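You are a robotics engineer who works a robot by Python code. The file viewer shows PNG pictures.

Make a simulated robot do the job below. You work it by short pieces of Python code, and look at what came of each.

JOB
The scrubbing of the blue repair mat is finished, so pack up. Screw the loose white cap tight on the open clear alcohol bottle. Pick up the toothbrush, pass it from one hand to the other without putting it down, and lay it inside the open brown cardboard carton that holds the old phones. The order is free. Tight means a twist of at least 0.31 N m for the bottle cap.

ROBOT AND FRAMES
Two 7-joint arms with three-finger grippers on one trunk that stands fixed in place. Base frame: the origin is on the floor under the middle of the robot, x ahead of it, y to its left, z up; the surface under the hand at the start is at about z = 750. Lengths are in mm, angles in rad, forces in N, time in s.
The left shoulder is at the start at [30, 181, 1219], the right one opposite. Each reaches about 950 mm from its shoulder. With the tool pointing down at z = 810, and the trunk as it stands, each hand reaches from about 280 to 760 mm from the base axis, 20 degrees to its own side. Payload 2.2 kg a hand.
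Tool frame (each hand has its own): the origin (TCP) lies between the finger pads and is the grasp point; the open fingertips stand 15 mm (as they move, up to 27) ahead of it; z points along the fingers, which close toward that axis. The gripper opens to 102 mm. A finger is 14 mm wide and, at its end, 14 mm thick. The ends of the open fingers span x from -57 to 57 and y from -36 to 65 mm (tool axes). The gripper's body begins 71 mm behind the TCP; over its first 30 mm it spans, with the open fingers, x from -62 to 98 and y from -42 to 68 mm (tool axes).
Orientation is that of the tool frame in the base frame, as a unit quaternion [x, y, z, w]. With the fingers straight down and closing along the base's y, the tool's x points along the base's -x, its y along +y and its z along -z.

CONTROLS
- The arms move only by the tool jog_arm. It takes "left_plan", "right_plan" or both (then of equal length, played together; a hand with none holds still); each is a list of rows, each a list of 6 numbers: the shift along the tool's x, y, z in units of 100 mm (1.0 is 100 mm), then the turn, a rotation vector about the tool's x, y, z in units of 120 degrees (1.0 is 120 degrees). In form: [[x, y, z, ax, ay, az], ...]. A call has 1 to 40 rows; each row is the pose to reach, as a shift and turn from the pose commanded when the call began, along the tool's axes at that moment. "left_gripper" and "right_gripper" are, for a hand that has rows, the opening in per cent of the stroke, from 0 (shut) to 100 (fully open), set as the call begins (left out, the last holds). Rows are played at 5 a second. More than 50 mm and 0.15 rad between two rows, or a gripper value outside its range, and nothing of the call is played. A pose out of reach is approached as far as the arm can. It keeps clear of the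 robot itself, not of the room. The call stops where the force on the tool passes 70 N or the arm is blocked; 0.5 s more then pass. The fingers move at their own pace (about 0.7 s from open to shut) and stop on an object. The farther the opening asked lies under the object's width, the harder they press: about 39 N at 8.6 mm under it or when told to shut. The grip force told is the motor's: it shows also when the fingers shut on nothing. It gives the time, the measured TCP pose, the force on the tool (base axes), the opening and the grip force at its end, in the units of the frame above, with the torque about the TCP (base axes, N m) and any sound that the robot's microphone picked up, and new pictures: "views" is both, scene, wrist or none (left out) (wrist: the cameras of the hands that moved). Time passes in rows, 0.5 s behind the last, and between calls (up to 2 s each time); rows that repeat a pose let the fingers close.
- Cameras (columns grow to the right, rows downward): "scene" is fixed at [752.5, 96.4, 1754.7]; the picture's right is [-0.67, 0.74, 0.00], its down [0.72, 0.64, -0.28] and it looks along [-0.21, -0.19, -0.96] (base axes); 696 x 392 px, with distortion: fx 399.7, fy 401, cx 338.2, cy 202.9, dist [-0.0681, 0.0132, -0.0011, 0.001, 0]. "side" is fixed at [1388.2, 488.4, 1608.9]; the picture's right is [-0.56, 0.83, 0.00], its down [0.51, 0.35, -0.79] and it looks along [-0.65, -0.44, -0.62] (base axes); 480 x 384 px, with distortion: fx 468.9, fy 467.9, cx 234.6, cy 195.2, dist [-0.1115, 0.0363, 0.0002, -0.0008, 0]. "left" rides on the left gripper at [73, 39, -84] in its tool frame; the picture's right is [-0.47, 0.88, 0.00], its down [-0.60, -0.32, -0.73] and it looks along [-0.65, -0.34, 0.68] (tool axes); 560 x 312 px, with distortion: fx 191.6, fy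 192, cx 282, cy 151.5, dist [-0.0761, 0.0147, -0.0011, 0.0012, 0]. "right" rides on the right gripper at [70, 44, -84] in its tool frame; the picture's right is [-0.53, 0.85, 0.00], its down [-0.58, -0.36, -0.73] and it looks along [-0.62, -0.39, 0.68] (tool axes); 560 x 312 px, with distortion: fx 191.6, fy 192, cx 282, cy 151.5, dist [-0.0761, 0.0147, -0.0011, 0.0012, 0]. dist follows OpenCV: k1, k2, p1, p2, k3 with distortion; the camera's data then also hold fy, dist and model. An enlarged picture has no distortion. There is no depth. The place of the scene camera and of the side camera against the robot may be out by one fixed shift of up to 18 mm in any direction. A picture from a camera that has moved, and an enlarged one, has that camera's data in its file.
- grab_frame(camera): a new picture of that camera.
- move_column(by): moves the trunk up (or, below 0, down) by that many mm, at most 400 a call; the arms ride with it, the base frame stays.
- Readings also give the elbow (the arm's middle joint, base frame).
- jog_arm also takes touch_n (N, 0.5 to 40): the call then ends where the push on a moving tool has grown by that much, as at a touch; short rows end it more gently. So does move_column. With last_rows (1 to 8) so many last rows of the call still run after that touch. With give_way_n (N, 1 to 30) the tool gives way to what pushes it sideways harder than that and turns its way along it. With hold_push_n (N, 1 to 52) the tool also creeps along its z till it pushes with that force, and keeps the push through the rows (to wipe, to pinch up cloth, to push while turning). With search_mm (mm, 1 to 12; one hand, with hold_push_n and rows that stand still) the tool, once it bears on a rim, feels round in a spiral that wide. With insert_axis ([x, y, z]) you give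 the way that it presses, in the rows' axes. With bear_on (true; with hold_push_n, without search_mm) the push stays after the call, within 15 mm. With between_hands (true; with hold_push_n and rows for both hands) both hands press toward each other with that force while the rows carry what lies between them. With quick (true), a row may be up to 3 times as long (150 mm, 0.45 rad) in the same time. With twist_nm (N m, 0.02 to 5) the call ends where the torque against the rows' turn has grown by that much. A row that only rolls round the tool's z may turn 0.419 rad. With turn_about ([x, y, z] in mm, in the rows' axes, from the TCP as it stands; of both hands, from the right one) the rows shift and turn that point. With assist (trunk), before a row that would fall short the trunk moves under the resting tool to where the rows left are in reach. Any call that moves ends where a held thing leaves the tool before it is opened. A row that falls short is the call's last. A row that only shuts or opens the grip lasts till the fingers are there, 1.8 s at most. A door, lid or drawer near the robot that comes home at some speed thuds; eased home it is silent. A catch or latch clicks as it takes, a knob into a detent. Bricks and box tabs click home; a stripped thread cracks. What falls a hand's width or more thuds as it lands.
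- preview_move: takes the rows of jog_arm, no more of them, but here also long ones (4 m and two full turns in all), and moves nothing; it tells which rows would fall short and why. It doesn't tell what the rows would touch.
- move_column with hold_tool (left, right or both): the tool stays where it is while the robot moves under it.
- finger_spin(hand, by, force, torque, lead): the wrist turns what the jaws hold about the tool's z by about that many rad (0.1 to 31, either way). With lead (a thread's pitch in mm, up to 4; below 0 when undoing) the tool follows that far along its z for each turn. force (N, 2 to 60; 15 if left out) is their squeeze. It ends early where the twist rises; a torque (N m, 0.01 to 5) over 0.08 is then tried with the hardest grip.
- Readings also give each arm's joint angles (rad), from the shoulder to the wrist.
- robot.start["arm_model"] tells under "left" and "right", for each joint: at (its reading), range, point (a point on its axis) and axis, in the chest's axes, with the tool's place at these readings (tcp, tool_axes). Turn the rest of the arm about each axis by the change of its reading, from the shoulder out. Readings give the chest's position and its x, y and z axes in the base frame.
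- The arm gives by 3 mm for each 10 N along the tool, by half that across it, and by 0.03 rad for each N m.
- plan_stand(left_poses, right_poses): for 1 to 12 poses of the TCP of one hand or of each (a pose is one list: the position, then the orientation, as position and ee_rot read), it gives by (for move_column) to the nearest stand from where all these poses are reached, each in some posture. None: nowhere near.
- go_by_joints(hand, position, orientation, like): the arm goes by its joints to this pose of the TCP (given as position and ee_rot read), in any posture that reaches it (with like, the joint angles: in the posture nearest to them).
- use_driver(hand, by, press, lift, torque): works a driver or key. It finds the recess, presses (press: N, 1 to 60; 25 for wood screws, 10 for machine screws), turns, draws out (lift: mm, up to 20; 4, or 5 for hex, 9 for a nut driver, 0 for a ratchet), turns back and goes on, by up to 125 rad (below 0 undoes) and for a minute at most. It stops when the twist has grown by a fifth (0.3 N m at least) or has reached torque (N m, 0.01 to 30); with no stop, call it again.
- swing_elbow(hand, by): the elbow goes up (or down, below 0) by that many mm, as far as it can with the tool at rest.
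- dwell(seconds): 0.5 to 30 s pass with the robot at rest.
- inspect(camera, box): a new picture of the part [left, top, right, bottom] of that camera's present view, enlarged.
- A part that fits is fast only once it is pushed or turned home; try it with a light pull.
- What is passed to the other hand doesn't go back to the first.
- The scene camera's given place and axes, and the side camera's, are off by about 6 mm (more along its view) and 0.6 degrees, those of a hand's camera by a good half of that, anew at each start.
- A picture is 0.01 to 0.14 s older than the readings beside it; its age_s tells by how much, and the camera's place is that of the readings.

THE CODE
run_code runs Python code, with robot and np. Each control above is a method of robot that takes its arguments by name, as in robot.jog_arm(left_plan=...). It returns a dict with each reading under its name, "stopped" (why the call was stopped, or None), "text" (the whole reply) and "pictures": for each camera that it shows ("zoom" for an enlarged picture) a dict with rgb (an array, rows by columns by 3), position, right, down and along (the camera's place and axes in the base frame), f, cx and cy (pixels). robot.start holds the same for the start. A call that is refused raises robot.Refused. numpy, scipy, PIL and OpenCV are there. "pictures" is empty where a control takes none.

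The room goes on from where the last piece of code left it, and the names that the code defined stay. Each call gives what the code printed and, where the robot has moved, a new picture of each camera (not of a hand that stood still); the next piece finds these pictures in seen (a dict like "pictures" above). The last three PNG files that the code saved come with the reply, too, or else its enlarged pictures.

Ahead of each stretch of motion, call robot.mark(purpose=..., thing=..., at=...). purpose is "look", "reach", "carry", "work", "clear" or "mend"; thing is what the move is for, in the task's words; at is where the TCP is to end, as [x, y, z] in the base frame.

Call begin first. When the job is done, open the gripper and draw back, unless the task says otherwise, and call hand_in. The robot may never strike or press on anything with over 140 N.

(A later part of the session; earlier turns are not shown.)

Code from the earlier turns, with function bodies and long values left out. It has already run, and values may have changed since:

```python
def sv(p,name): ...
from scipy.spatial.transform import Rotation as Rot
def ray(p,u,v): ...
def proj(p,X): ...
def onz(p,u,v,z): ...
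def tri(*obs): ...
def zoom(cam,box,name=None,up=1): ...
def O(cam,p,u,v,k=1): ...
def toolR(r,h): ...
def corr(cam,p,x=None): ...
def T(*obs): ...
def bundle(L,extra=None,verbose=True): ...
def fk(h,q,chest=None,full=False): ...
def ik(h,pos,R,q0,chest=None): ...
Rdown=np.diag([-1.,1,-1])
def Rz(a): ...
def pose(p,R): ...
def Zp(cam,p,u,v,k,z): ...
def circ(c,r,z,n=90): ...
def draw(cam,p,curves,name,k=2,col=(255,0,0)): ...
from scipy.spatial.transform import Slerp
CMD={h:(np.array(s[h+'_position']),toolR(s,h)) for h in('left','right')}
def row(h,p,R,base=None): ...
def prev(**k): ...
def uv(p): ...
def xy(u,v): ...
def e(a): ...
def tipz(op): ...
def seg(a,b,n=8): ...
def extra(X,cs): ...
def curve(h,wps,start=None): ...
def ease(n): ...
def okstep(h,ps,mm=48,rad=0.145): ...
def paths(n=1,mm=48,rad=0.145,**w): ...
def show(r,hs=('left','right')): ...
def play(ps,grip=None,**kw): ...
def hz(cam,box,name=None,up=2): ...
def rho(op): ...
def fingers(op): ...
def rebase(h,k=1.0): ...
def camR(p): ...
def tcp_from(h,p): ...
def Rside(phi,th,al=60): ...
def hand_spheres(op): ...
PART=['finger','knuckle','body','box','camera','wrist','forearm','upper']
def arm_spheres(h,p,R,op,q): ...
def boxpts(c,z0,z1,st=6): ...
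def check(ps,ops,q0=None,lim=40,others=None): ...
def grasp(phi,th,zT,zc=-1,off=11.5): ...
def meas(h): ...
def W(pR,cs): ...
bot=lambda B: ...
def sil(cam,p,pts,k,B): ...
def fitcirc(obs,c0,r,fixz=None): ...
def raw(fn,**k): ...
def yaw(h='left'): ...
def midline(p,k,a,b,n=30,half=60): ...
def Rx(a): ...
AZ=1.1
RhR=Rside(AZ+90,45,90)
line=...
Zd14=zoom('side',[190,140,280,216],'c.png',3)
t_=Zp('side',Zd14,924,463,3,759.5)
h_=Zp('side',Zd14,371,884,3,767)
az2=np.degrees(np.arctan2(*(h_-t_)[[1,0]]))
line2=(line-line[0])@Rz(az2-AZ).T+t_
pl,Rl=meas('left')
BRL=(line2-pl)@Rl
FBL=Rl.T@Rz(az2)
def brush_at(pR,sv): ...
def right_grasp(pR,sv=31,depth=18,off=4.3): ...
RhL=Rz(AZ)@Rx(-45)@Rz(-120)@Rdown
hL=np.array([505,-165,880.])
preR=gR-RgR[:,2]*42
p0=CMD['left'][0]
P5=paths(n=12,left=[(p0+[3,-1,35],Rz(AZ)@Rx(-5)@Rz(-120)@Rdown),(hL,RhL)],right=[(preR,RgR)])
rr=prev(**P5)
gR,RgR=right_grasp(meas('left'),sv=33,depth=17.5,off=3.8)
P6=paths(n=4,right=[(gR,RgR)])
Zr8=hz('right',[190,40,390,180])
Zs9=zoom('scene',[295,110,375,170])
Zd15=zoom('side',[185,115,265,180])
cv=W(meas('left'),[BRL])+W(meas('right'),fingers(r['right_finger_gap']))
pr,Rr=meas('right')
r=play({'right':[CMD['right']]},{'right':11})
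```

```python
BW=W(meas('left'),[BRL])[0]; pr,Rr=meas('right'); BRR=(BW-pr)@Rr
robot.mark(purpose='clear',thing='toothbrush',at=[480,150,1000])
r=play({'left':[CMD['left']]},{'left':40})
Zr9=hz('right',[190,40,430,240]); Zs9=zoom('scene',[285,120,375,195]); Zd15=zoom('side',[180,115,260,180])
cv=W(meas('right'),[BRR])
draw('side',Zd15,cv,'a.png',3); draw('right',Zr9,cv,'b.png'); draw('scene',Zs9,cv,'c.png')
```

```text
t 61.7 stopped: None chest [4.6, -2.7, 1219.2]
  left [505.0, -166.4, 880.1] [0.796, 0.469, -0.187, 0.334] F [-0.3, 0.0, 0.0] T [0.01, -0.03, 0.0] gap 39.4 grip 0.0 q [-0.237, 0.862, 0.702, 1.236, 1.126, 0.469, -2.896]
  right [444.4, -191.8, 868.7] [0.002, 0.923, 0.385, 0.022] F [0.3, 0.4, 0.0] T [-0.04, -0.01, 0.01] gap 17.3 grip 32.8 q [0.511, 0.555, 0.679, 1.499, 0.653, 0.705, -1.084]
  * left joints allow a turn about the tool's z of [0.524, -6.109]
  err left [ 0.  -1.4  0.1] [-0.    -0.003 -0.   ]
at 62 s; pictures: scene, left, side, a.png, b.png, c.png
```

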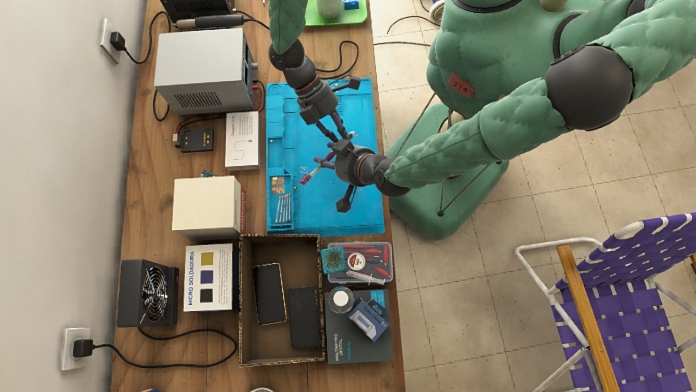

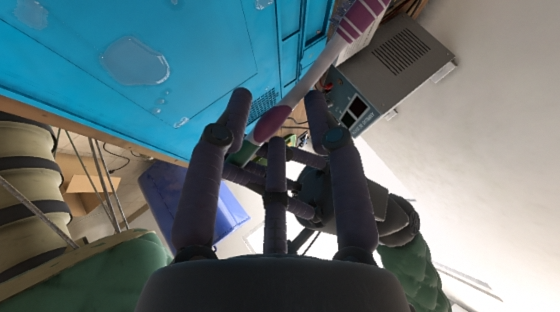

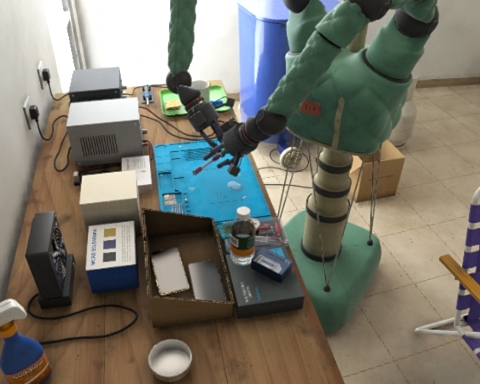

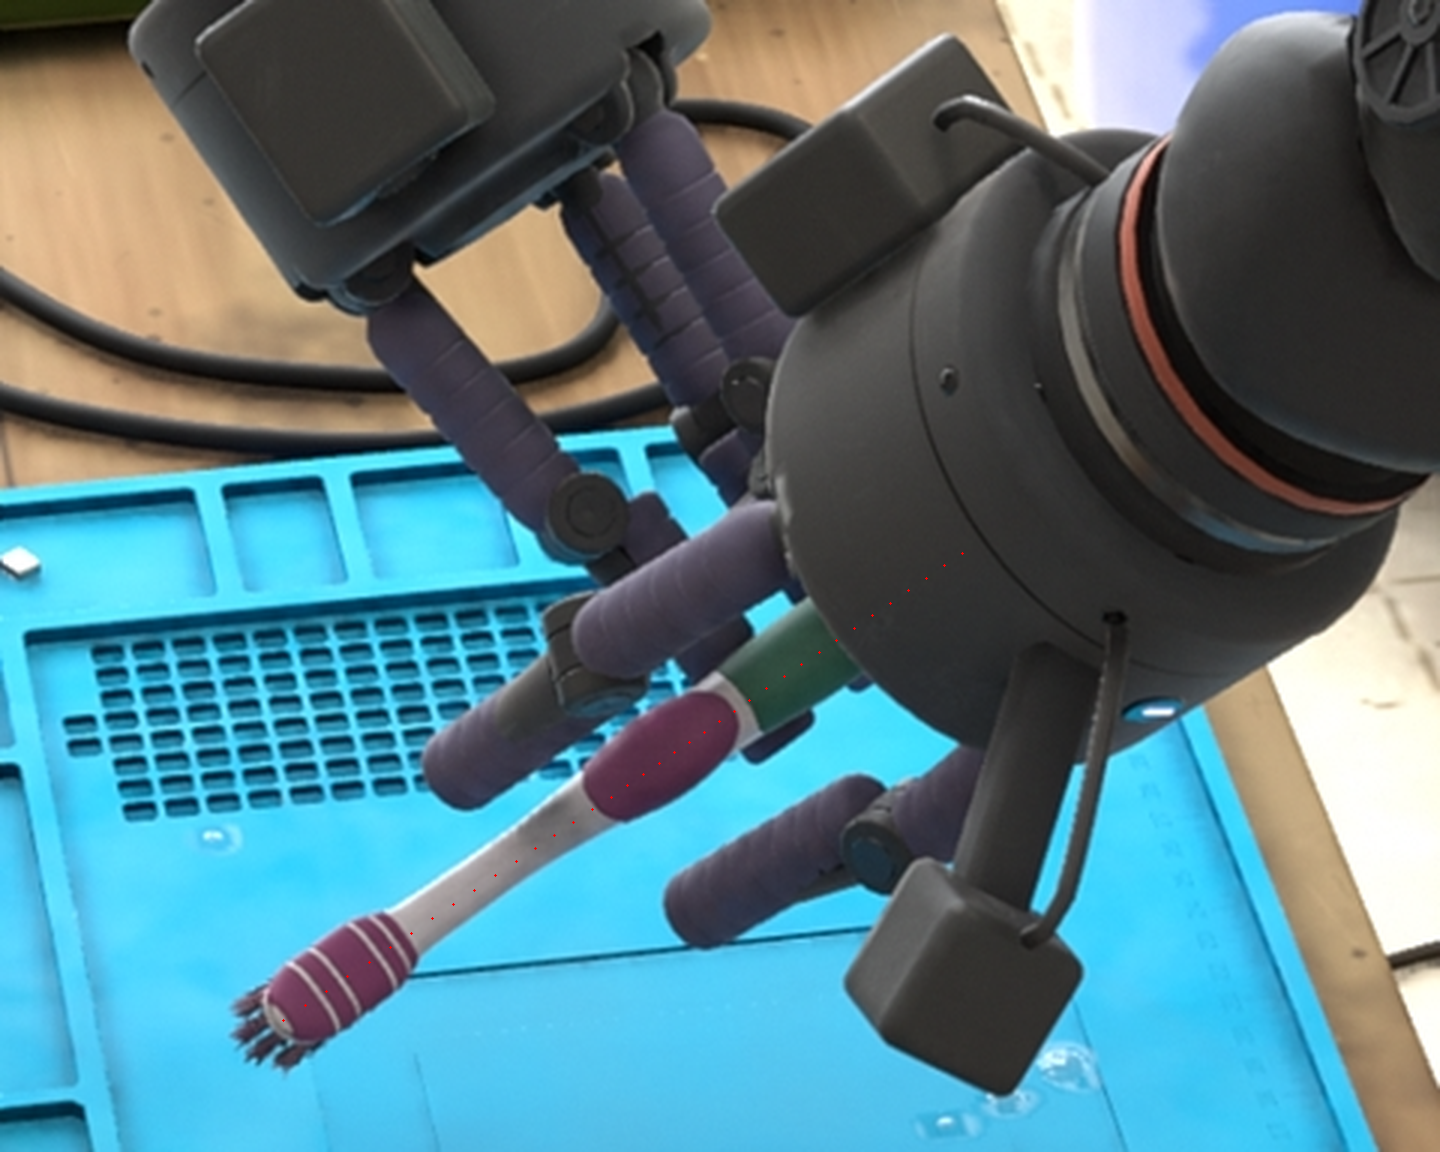

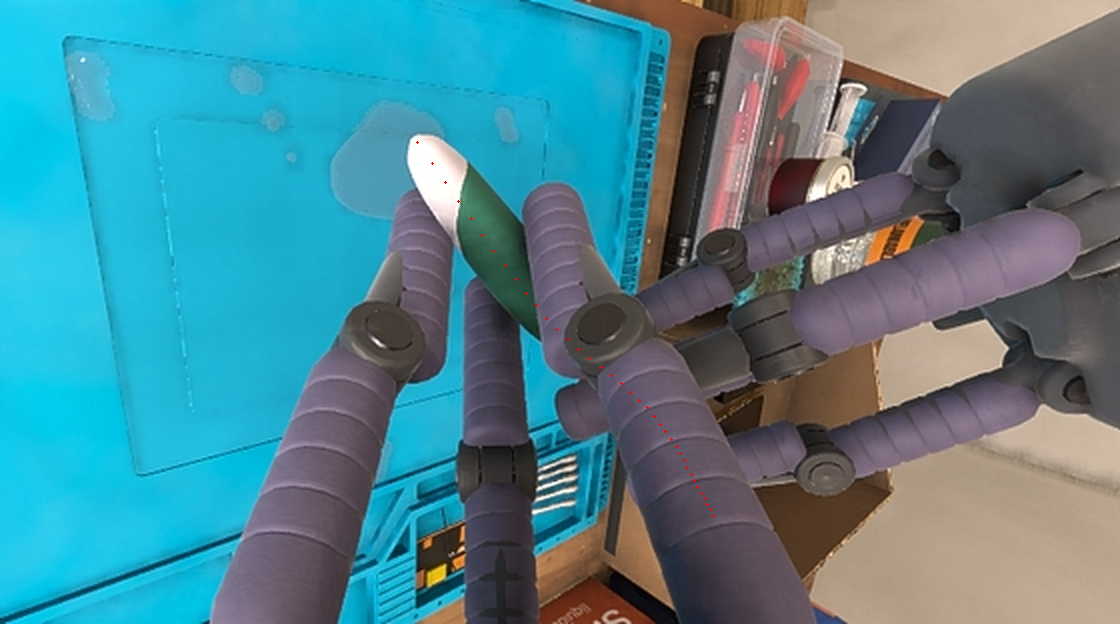

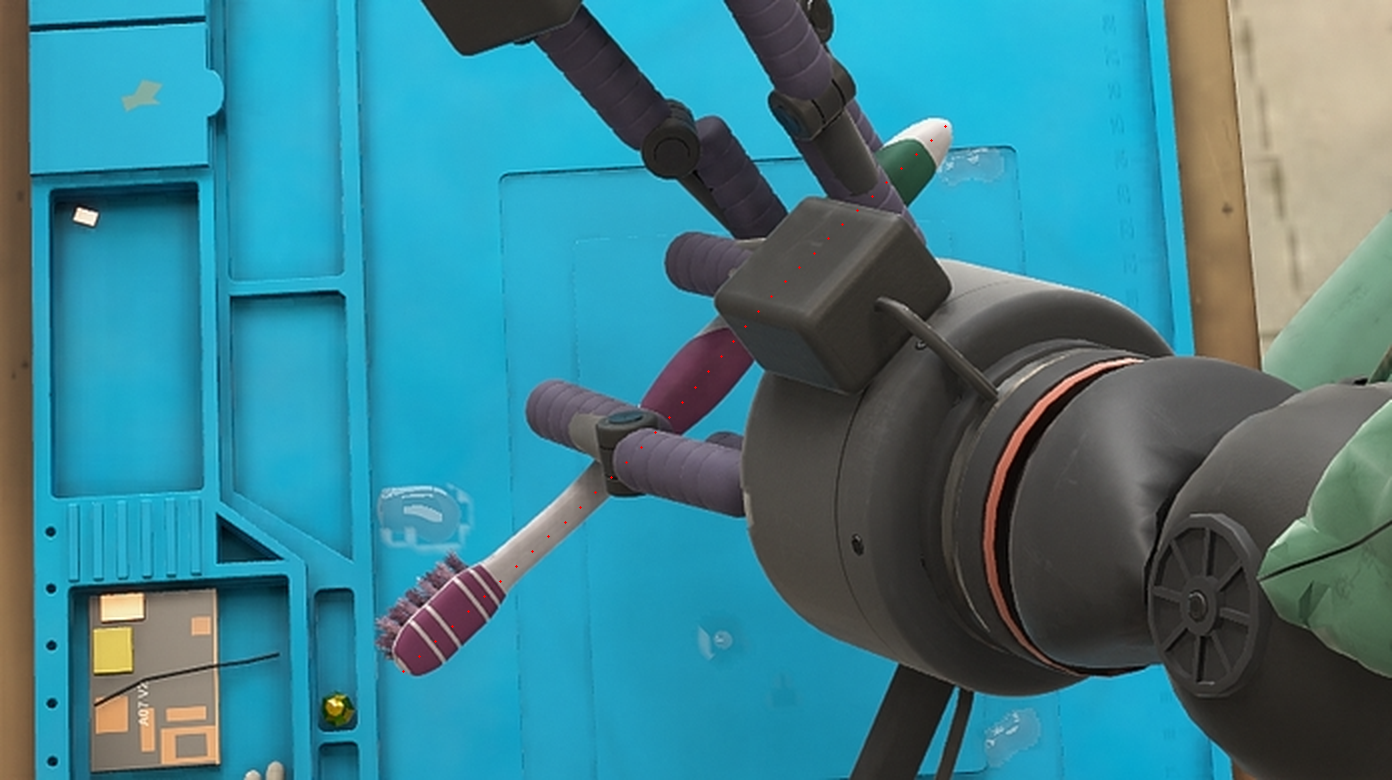

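```python
PART.append('brush')
_as=arm_spheres
HOLD=[True]
def arm_spheres(h,p,R,op,q):
    S=_as(h,p,R,op,q)
    if h=='right' and HOLD[0]:
        P=p+BRR@R.T; rad=np.where(np.arange(len(P))>30,15,8)
        S=np.vstack([S,np.column_stack([P,rad,np.full(len(P),8)])])
    return S
def Ry(a): return Rot.from_euler('y',a,degrees=True).as_matrix()
Rpl=Rz(42)@Ry(-5)@Rdown; PL=np.array([*xy(54,52),781.]); print(PL)
print([(uv(p).round(),round(p[2],1)) for p in W((PL,Rpl),[BRR])[0][[0,7,19,37]]])
p0,R0=CMD['left']
REST=np.array([455,150,1030.]); Rrest=Rz(-110)@Rdown
pL=paths(n=14,left=[(p0-R0[:,2]*55,R0),(REST,Rx(-20)@Rrest)])['left']
p1,R1=CMD['right']
pR=paths(n=15,right=[([*xy(-60,35),890],Slerp([0,1],Rot.from_matrix([R1,Rpl]))(0.6).as_matrix()),([*xy(42,52),868],Rpl),([*xy(52,52),815],Rpl)])['right']
lag=5
P7={'right':[CMD['right']]*lag+pR,'left':pL+[pL[-1]]*(lag+len(pR)-len(pL))}
q=check(P7,{'left':40,'right':17}); check({h:v[lag:] for h,v in P7.items()},{'left':40,'right':17},lim=0); rr=prev(**P7)
check({'right':[(PL,Rpl)],'left':[pL[-1]]},{'left':40,'right':32},q)
```

```text
[724.169 -77.618 781.   ]
[(array([23., 47.]), np.float64(760.7)), (array([58., 49.]), np.float64(763.7)), (array([118.,  45.]), np.float64(769.0)), (array([208.,  50.]), np.float64(777.3))]
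{('right', 'sponge'): (33.0, 19, 'knuckle'), ('right', 'carton'): (7.4, 18, 'brush'), ('right', 'multi'): (39.9, 19, 'brush'), ('right', 'mat'): (39.8, 19, 'brush'), 'LR': (1.6, 0, 'finger', 'brush')}
 q {'left': array([ 0.082,  0.266,  0.403,  1.865, -0.002,  0.607, -2.001]), 'right': array([-0.035,  1.458,  0.166,  0.56 , -0.368,  0.934, -0.493])}
{'LR': (110.3, 0, 'finger', 'knuckle')}
 q {'left': array([ 0.082,  0.26 ,  0.415,  1.857, -0.002,  0.609, -2.001]), 'right': array([-0.035,  1.458,  0.166,  0.56 , -0.368,  0.934, -0.493])}
every row is in reach
{('right', 'sponge'): (18.2, 0, 'knuckle'), ('right', 'carton'): (8.6, 0, 'knuckle'), ('right', 'multi'): (38.2, 0, 'brush'), ('right', 'case'): (28.1, 0, 'knuckle'), ('right', 'mat'): (18.5, 0, 'brush'), 'LR': (204.5, 0, 'box', 'forearm')}
 q {'left': array([ 0.082,  0.266,  0.403,  1.865, -0.002,  0.607, -2.001]), 'right': array([-0.019,  1.6  ,  0.096,  0.463, -0.361,  0.952, -0.518])}
at 62 s; pictures: scene, side
```

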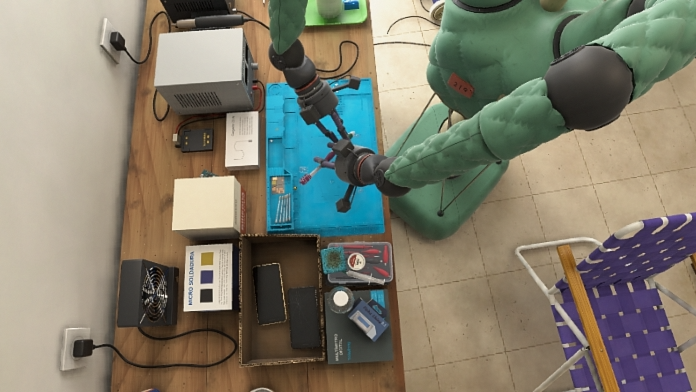

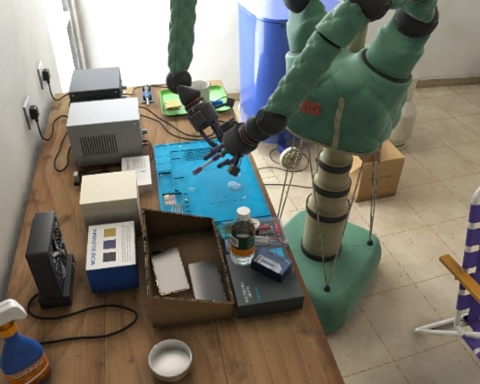

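```python
PL=np.array([*xy(58,53),781.])
pR=paths(n=16,right=[([*xy(-60,35),890],Slerp([0,1],Rot.from_matrix([R1,Rpl]))(0.6).as_matrix()),([*xy(50,53),868],Rpl),([*xy(58,53),812],Rpl)])['right']
lag=4
P7={'right':[CMD['right']]*lag+pR,'left':pL+[pL[-1]]*(lag+len(pR)-len(pL))}
q=check({h:v[lag:] for h,v in P7.items()},{'left':40,'right':17}); rr=prev(**P7)
if 'every row' in rr['text']:
    robot.mark(purpose='carry',thing='toothbrush',at=[float(x) for x in PL])
    r=play(P7,views='wrist')
    Zr9=hz('right',[160,30,460,230]); Zs9=zoom('scene',[230,220,370,350]); Zd15=zoom('side',[135,185,275,315])
    cv=W(meas('right'),[BRR])
    draw('side',Zd15,cv,'a.png',3); draw('right',Zr9,cv,'b.png'); draw('scene',Zs9,cv,'c.png')
```

```text
{('right', 'sponge'): (32.7, 15, 'knuckle'), ('right', 'carton'): (13.9, 14, 'brush'), 'LR': (81.4, 0, 'finger', 'knuckle')}
 q {'left': array([ 0.082,  0.265,  0.405,  1.864, -0.002,  0.607, -2.001]), 'right': array([-0.038,  1.513,  0.128,  0.512, -0.36 ,  0.963, -0.503])}
every row is in reach
t 67.0 stopped: None chest [4.3, 0.6, 1218.2]
  left [455.6, 147.3, 1031.1] [0.807, 0.565, -0.101, 0.142] F [0.0, 0.5, 0.5] T [0.01, 0.02, 0.02] gap 39.4 grip 0.0 q [0.077, 0.253, 0.426, 1.855, 0.002, 0.607, -1.997]
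  right [729.4, -75.0, 811.9] [-0.355, 0.934, 0.014, 0.039] F [0.6, 0.1, -0.4] T [-0.03, -0.01, -0.02] gap 17.3 grip 32.4 q [-0.038, 1.525, 0.12, 0.496, -0.361, 0.972, -0.501]
  * left joints allow a turn about the tool's z of [0.873, -4.887]
  * right joints allow a turn about the tool's z of [3.491, -2.443]
  err right [ 1.698  0.491 -0.1  ] [-0.004  0.002 -0.007]
  err left [ 0.6 -2.7  1.1] [-0.001  0.003 -0.001]
at 67 s; pictures: scene, right, left, side, a.png, b.png, c.png
```

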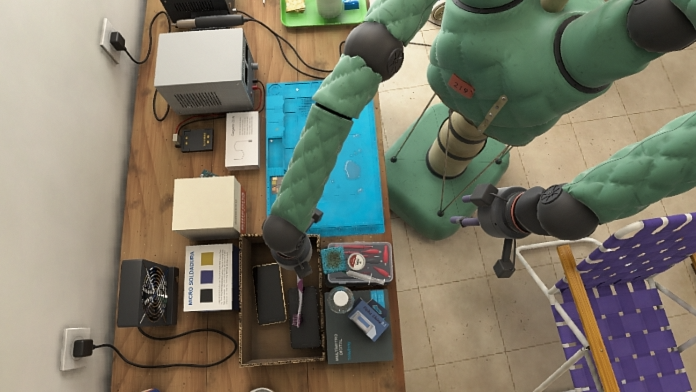

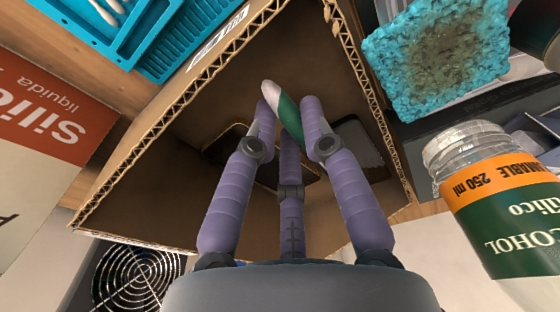

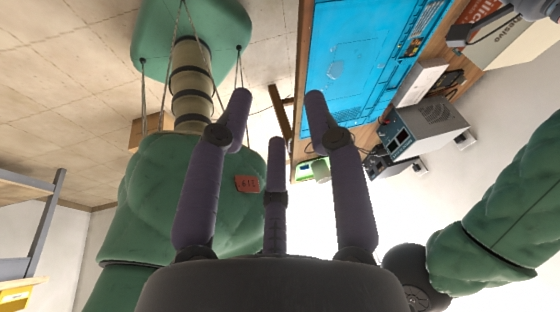

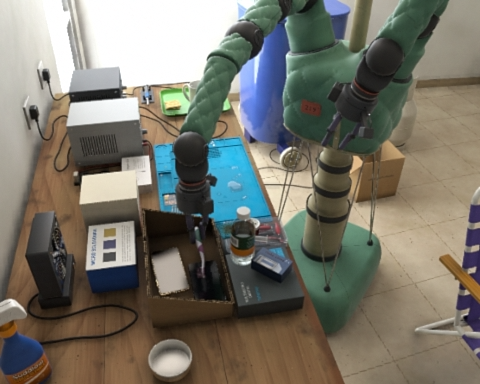

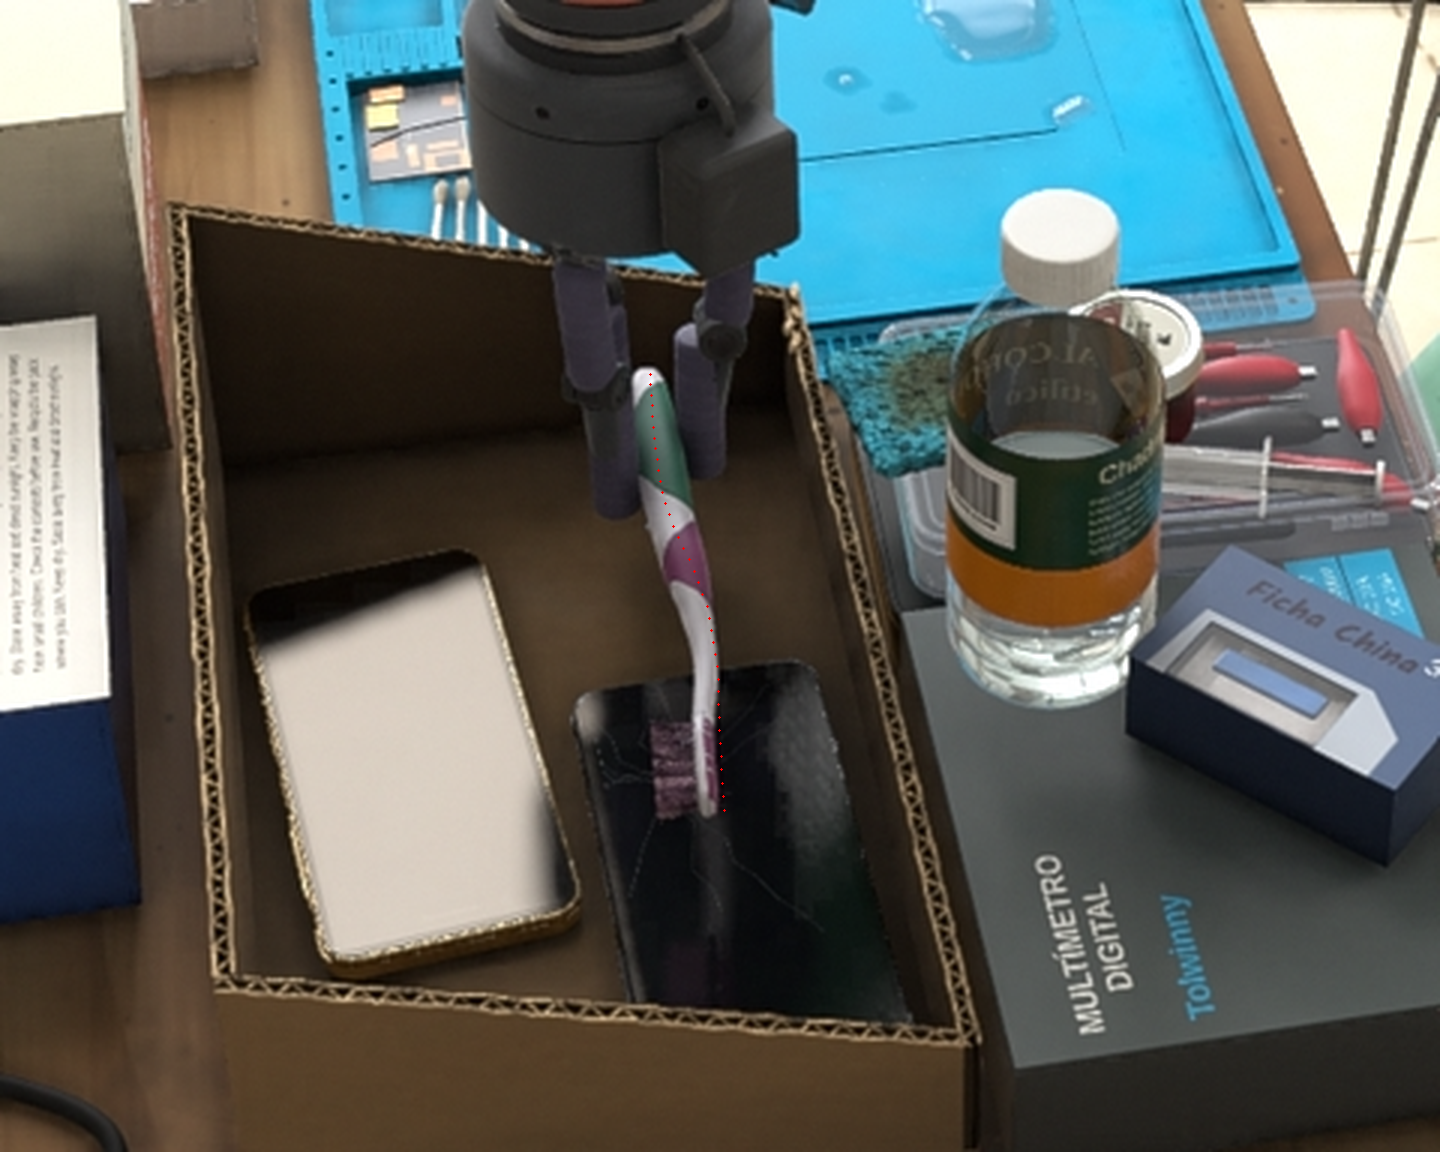

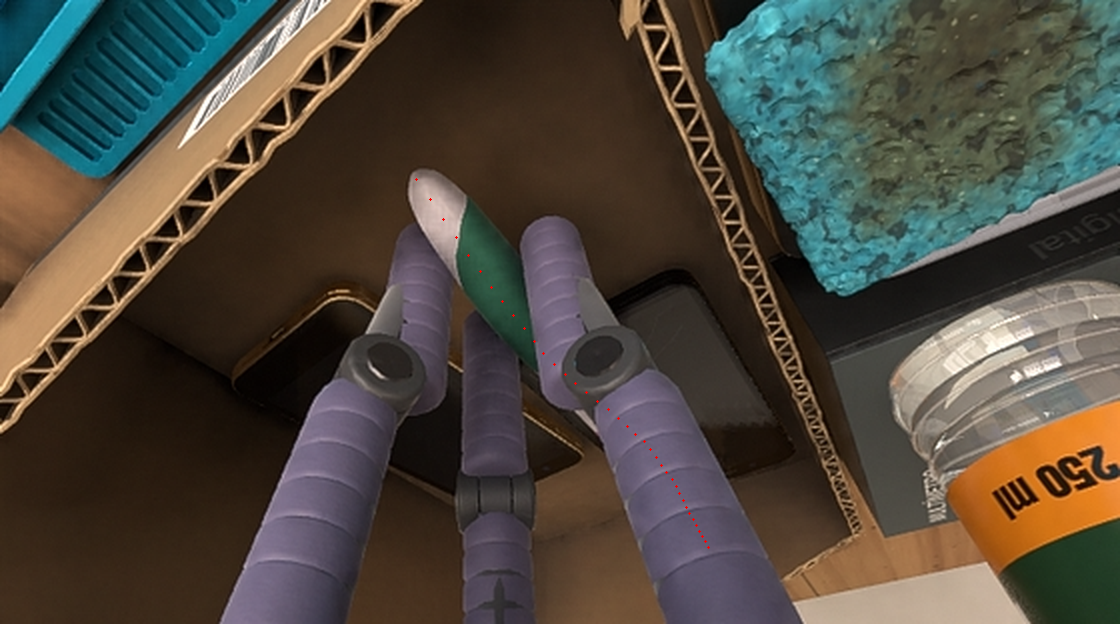

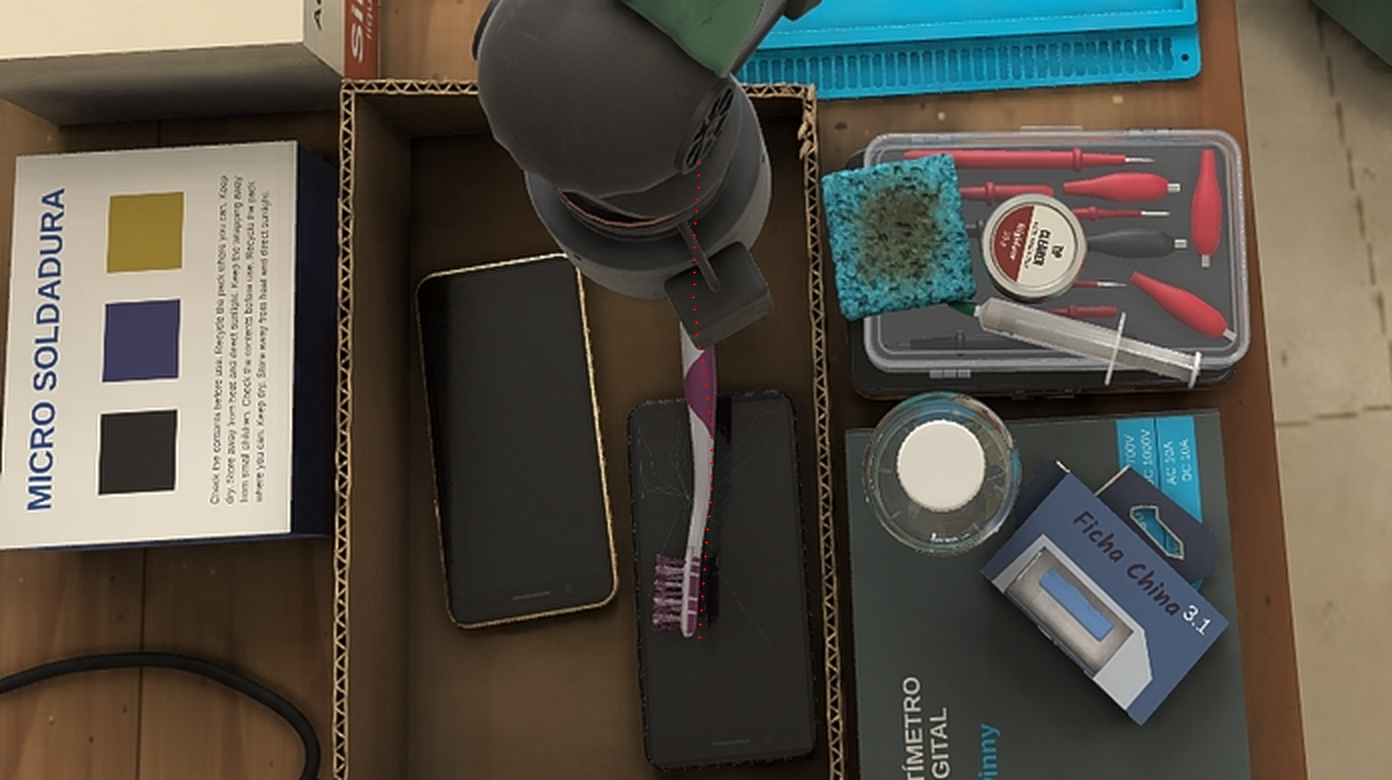

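```python
p0,R0=CMD['right']
ps=[(p0-[0,0,d],R0) for d in(5,10,15,20,24,27,29,31,33,35)]
r=play({'right':ps},touch_n=2.5)
Zr9=hz('right',[160,30,460,230],'b.png'); Zd15=zoom('side',[150,205,260,315],'a.png',3)
```

```text
t 69.7 stopped: stopped in row 10 (right hand): the force on the tool changed by as much as was asked; the commanded pose now lies on the row's line, as far along as the tool got chest [4.1, 0.7, 1218.2]
  left [455.8, 146.9, 1031.0] [0.807, 0.565, -0.101, 0.142] F [-0.1, 0.0, 0.1] T [0.01, -0.01, 0.02] gap 39.4 grip 0.0 q [0.075, 0.255, 0.426, 1.854, 0.002, 0.607, -1.995]
  right [729.7, -76.0, 781.5] [-0.355, 0.934, 0.014, 0.038] F [-0.9, 0.2, 0.8] T [0.0, 0.05, -0.02] gap 17.3 grip 32.3 q [-0.024, 1.649, 0.058, 0.412, -0.358, 0.99, -0.524]
  * right joints allow a turn about the tool's z of [3.491, -2.443]
  * stopped in row 10 (right hand) the force on the tool changed by as much as was asked; the commanded pose now lies on the row's line, as far along as the tool got
  err right [ 1.998 -0.509  4.5  ] [-0.005  0.004 -0.007]
at 70 s; pictures: scene, right, side, b.png, a.png
```

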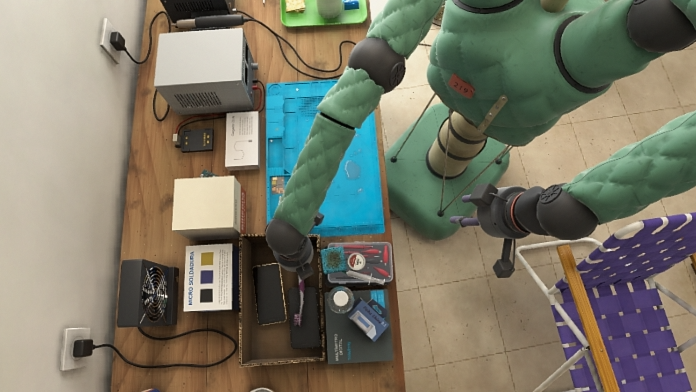

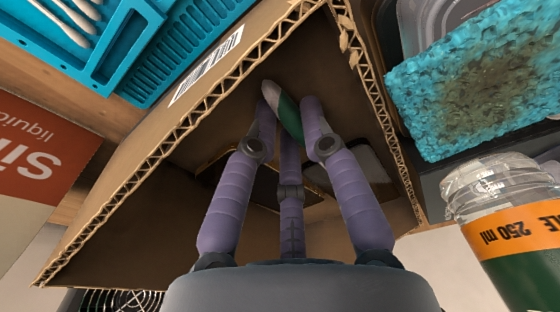

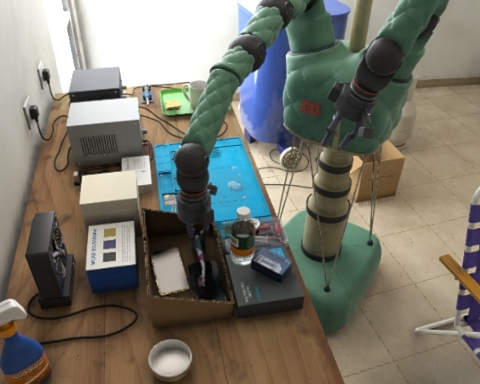

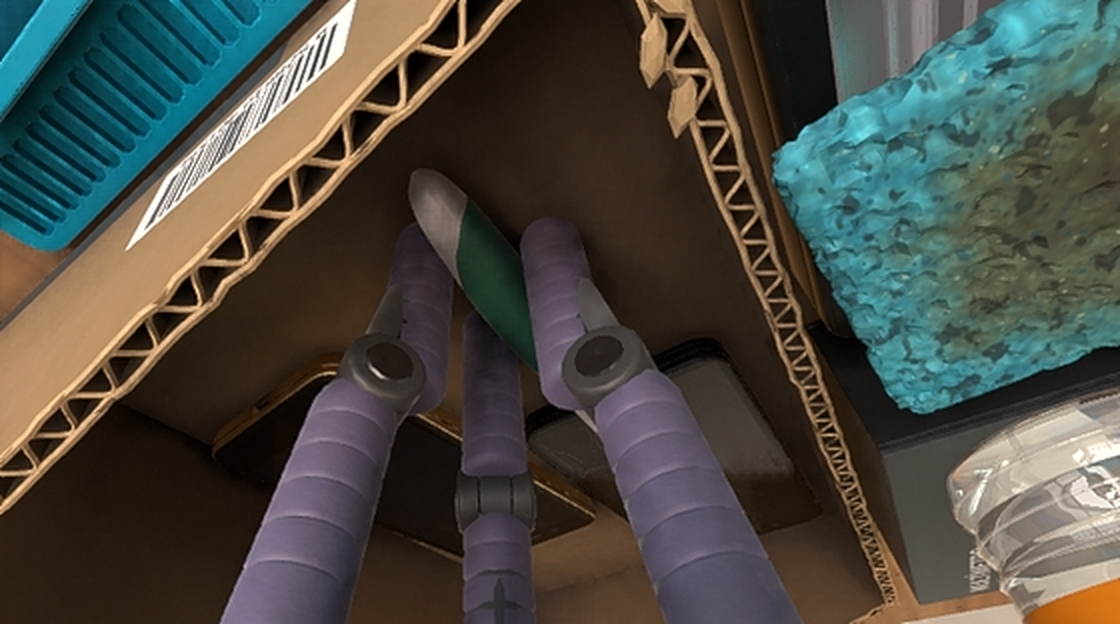

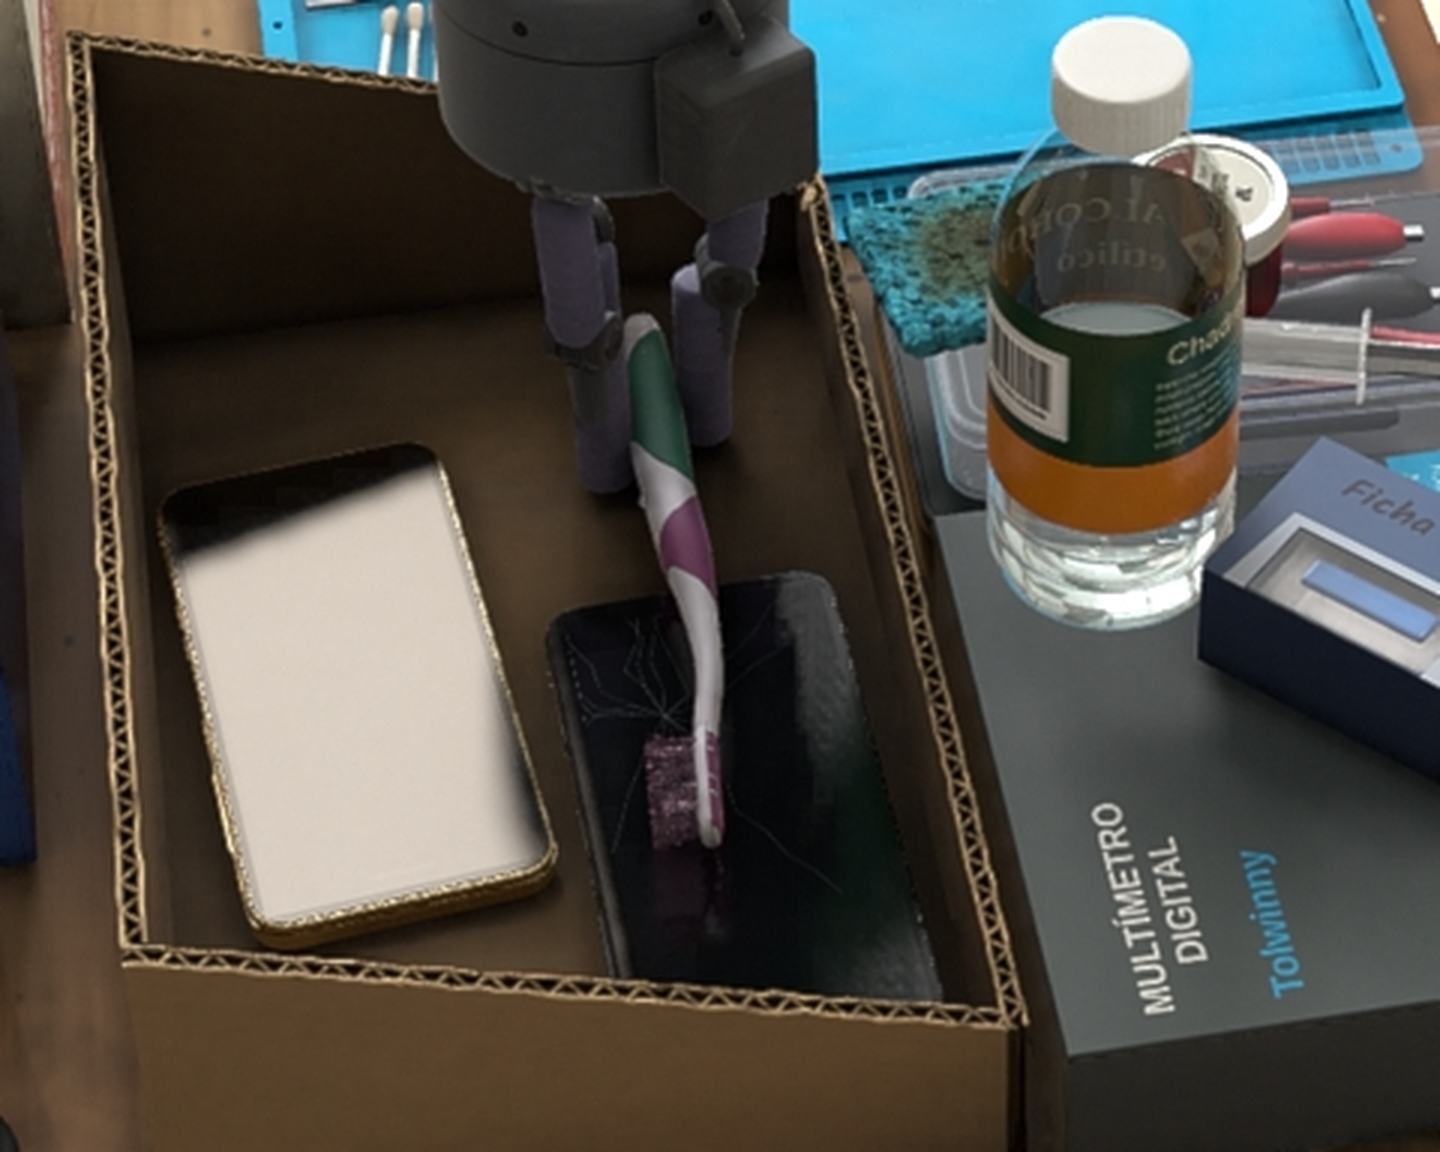

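```python
HOLD[0]=False
p0,R0=CMD['right']; END=np.array([570,-230,1000.])
robot.mark(purpose='clear',thing='toothbrush',at=[float(x) for x in END])
r=play({'right':[(p0+[0,0,1.5],R0)]},{'right':34})
if r['stopped'] is None and r['right_finger_gap']>29:
    P8=paths(n=11,right=[(p0+[0,0,85],R0),(END,Rz(30)@Rdown)]); check(P8,{'left':40,'right':34})
    r=play(P8)
Zs9=zoom('scene',[225,225,405,375],'b.png',2); Zd15=zoom('side',[130,195,310,335],'a.png',3)
```

```text
t 70.4 stopped: None chest [4.3, 0.7, 1218.2]
  left [455.8, 147.0, 1031.1] [0.807, 0.565, -0.101, 0.142] F [0.7, 0.4, 0.4] T [0.01, 0.01, 0.0] gap 39.4 grip 0.1 q [0.075, 0.253, 0.426, 1.854, 0.002, 0.607, -1.995]
  right [729.6, -76.4, 781.9] [-0.355, 0.934, 0.013, 0.038] F [0.5, 0.2, -0.1] T [0.0, 0.01, 0.01] gap 32.6 grip 0.1 q [-0.024, 1.644, 0.059, 0.415, -0.358, 0.991, -0.522]
  * right joints allow a turn about the tool's z of [3.491, -2.443]
  err right [-0.1 -0.4 -1.1] [-0.002 -0.001 -0.   ]
{('right', 'sponge'): (20.4, 0, 'knuckle'), ('right', 'carton'): (15.4, 0, 'knuckle'), ('right', 'case'): (32.6, 0, 'knuckle'), ('right', 'mat'): (36.3, 0, 'finger'), 'LR': (201.3, 0, 'box', 'forearm')}
 q {'left': array([ 0.081,  0.253,  0.424,  1.852, -0.002,  0.613, -2.   ]), 'right': array([ 0.078,  0.502,  0.45 ,  1.391, -0.481,  0.831, -0.267])}
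t 74.0 stopped: None chest [2.4, -0.2, 1219.5]
  left [455.3, 147.6, 1029.7] [0.807, 0.565, -0.101, 0.142] F [0.3, -0.9, -0.2] T [0.02, -0.01, 0.03] gap 39.4 grip 0.0 q [0.075, 0.255, 0.424, 1.852, 0.002, 0.609, -1.995]
  right [568.1, -230.4, 997.6] [-0.261, 0.965, 0.003, 0.0] F [-0.6, -0.1, 1.0] T [0.02, 0.01, -0.02] gap 32.6 grip 0.0 q [0.082, 0.485, 0.482, 1.381, -0.476, 0.824, -0.278]
  * right joints allow a turn about the tool's z of [3.316, -2.618]
  err right [-1.9 -0.4 -2.4] [0.006 0.002 0.005]
at 74 s; pictures: scene, right, side, b.png, a.png
```

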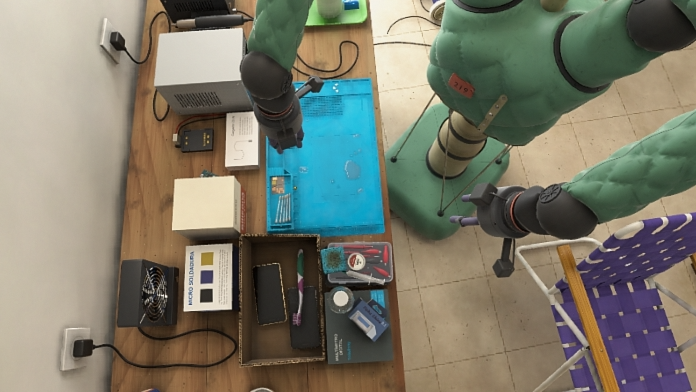

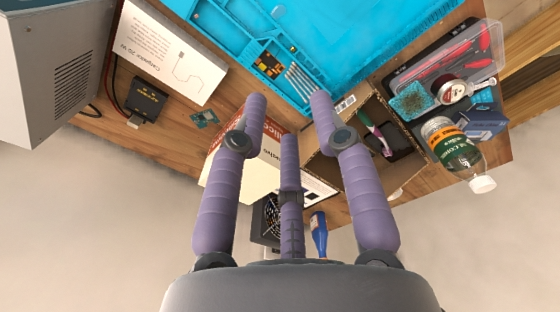

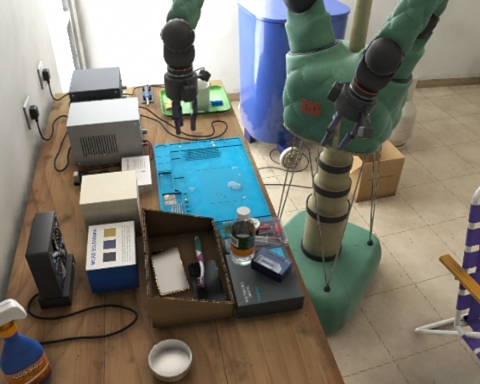

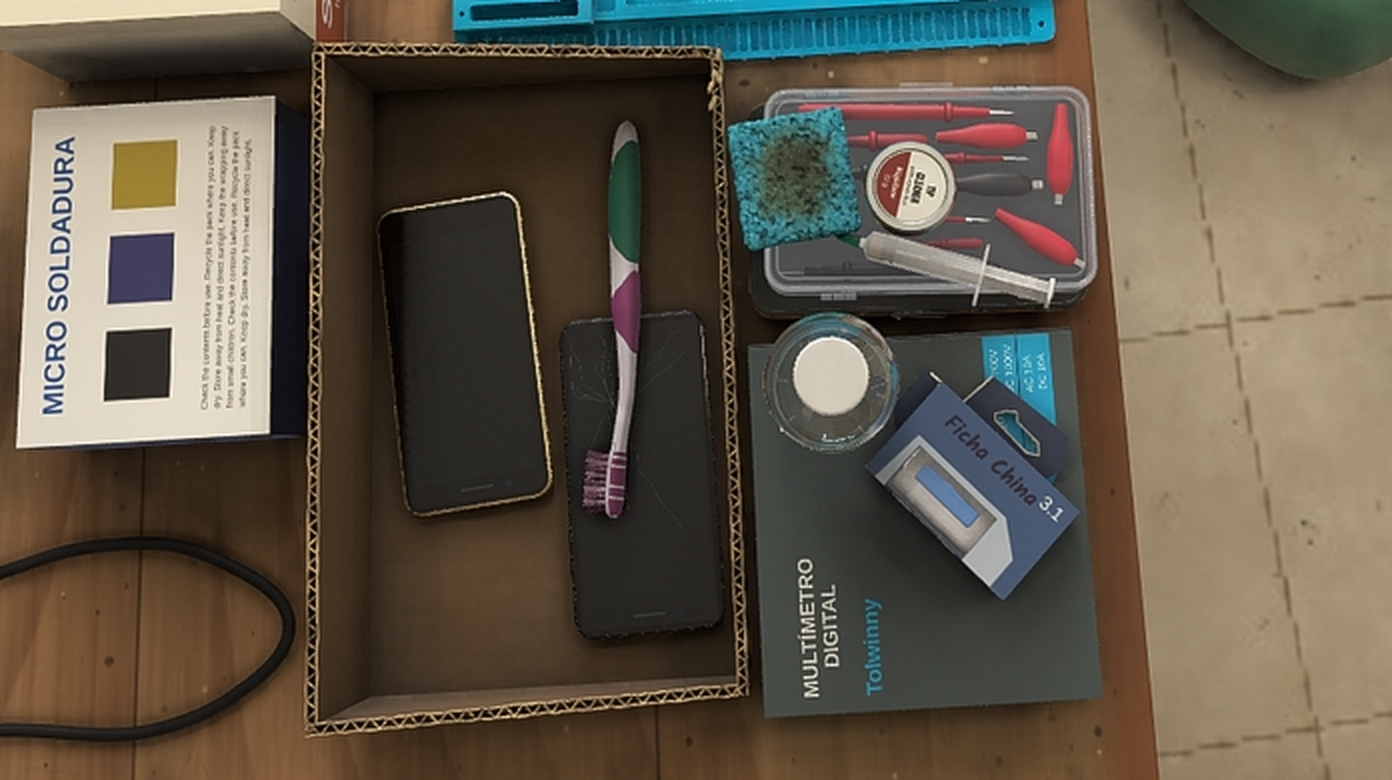

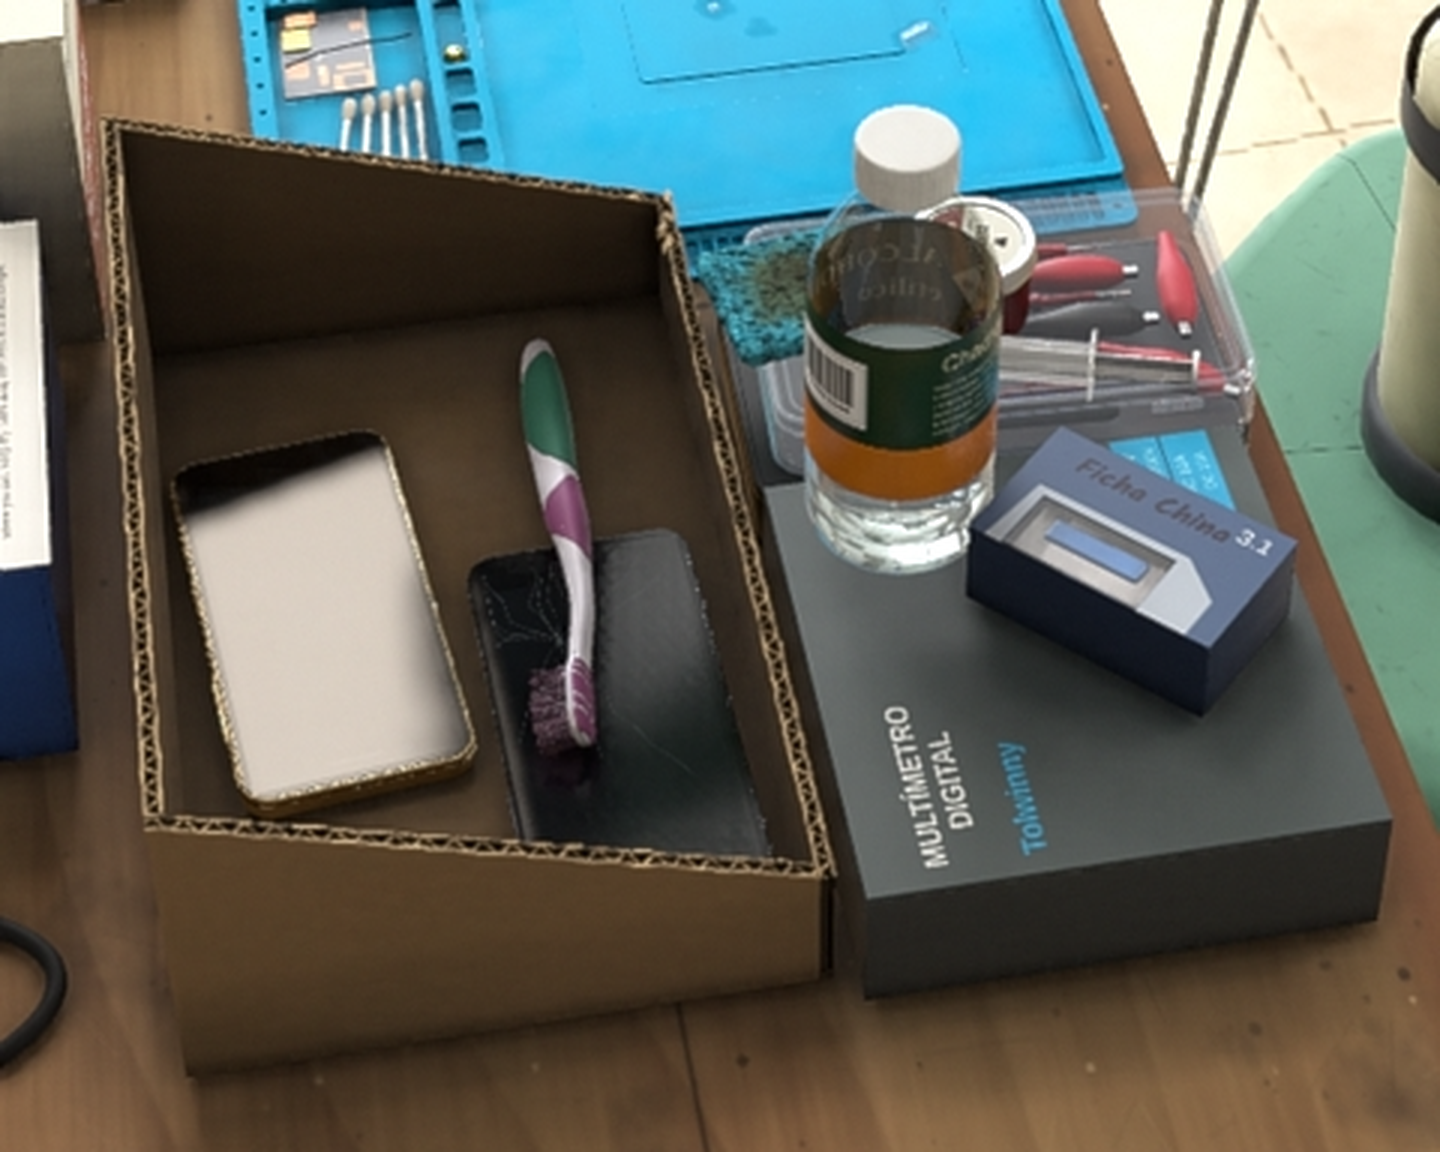

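Request:
hand_in()

```text
Handed in.
```

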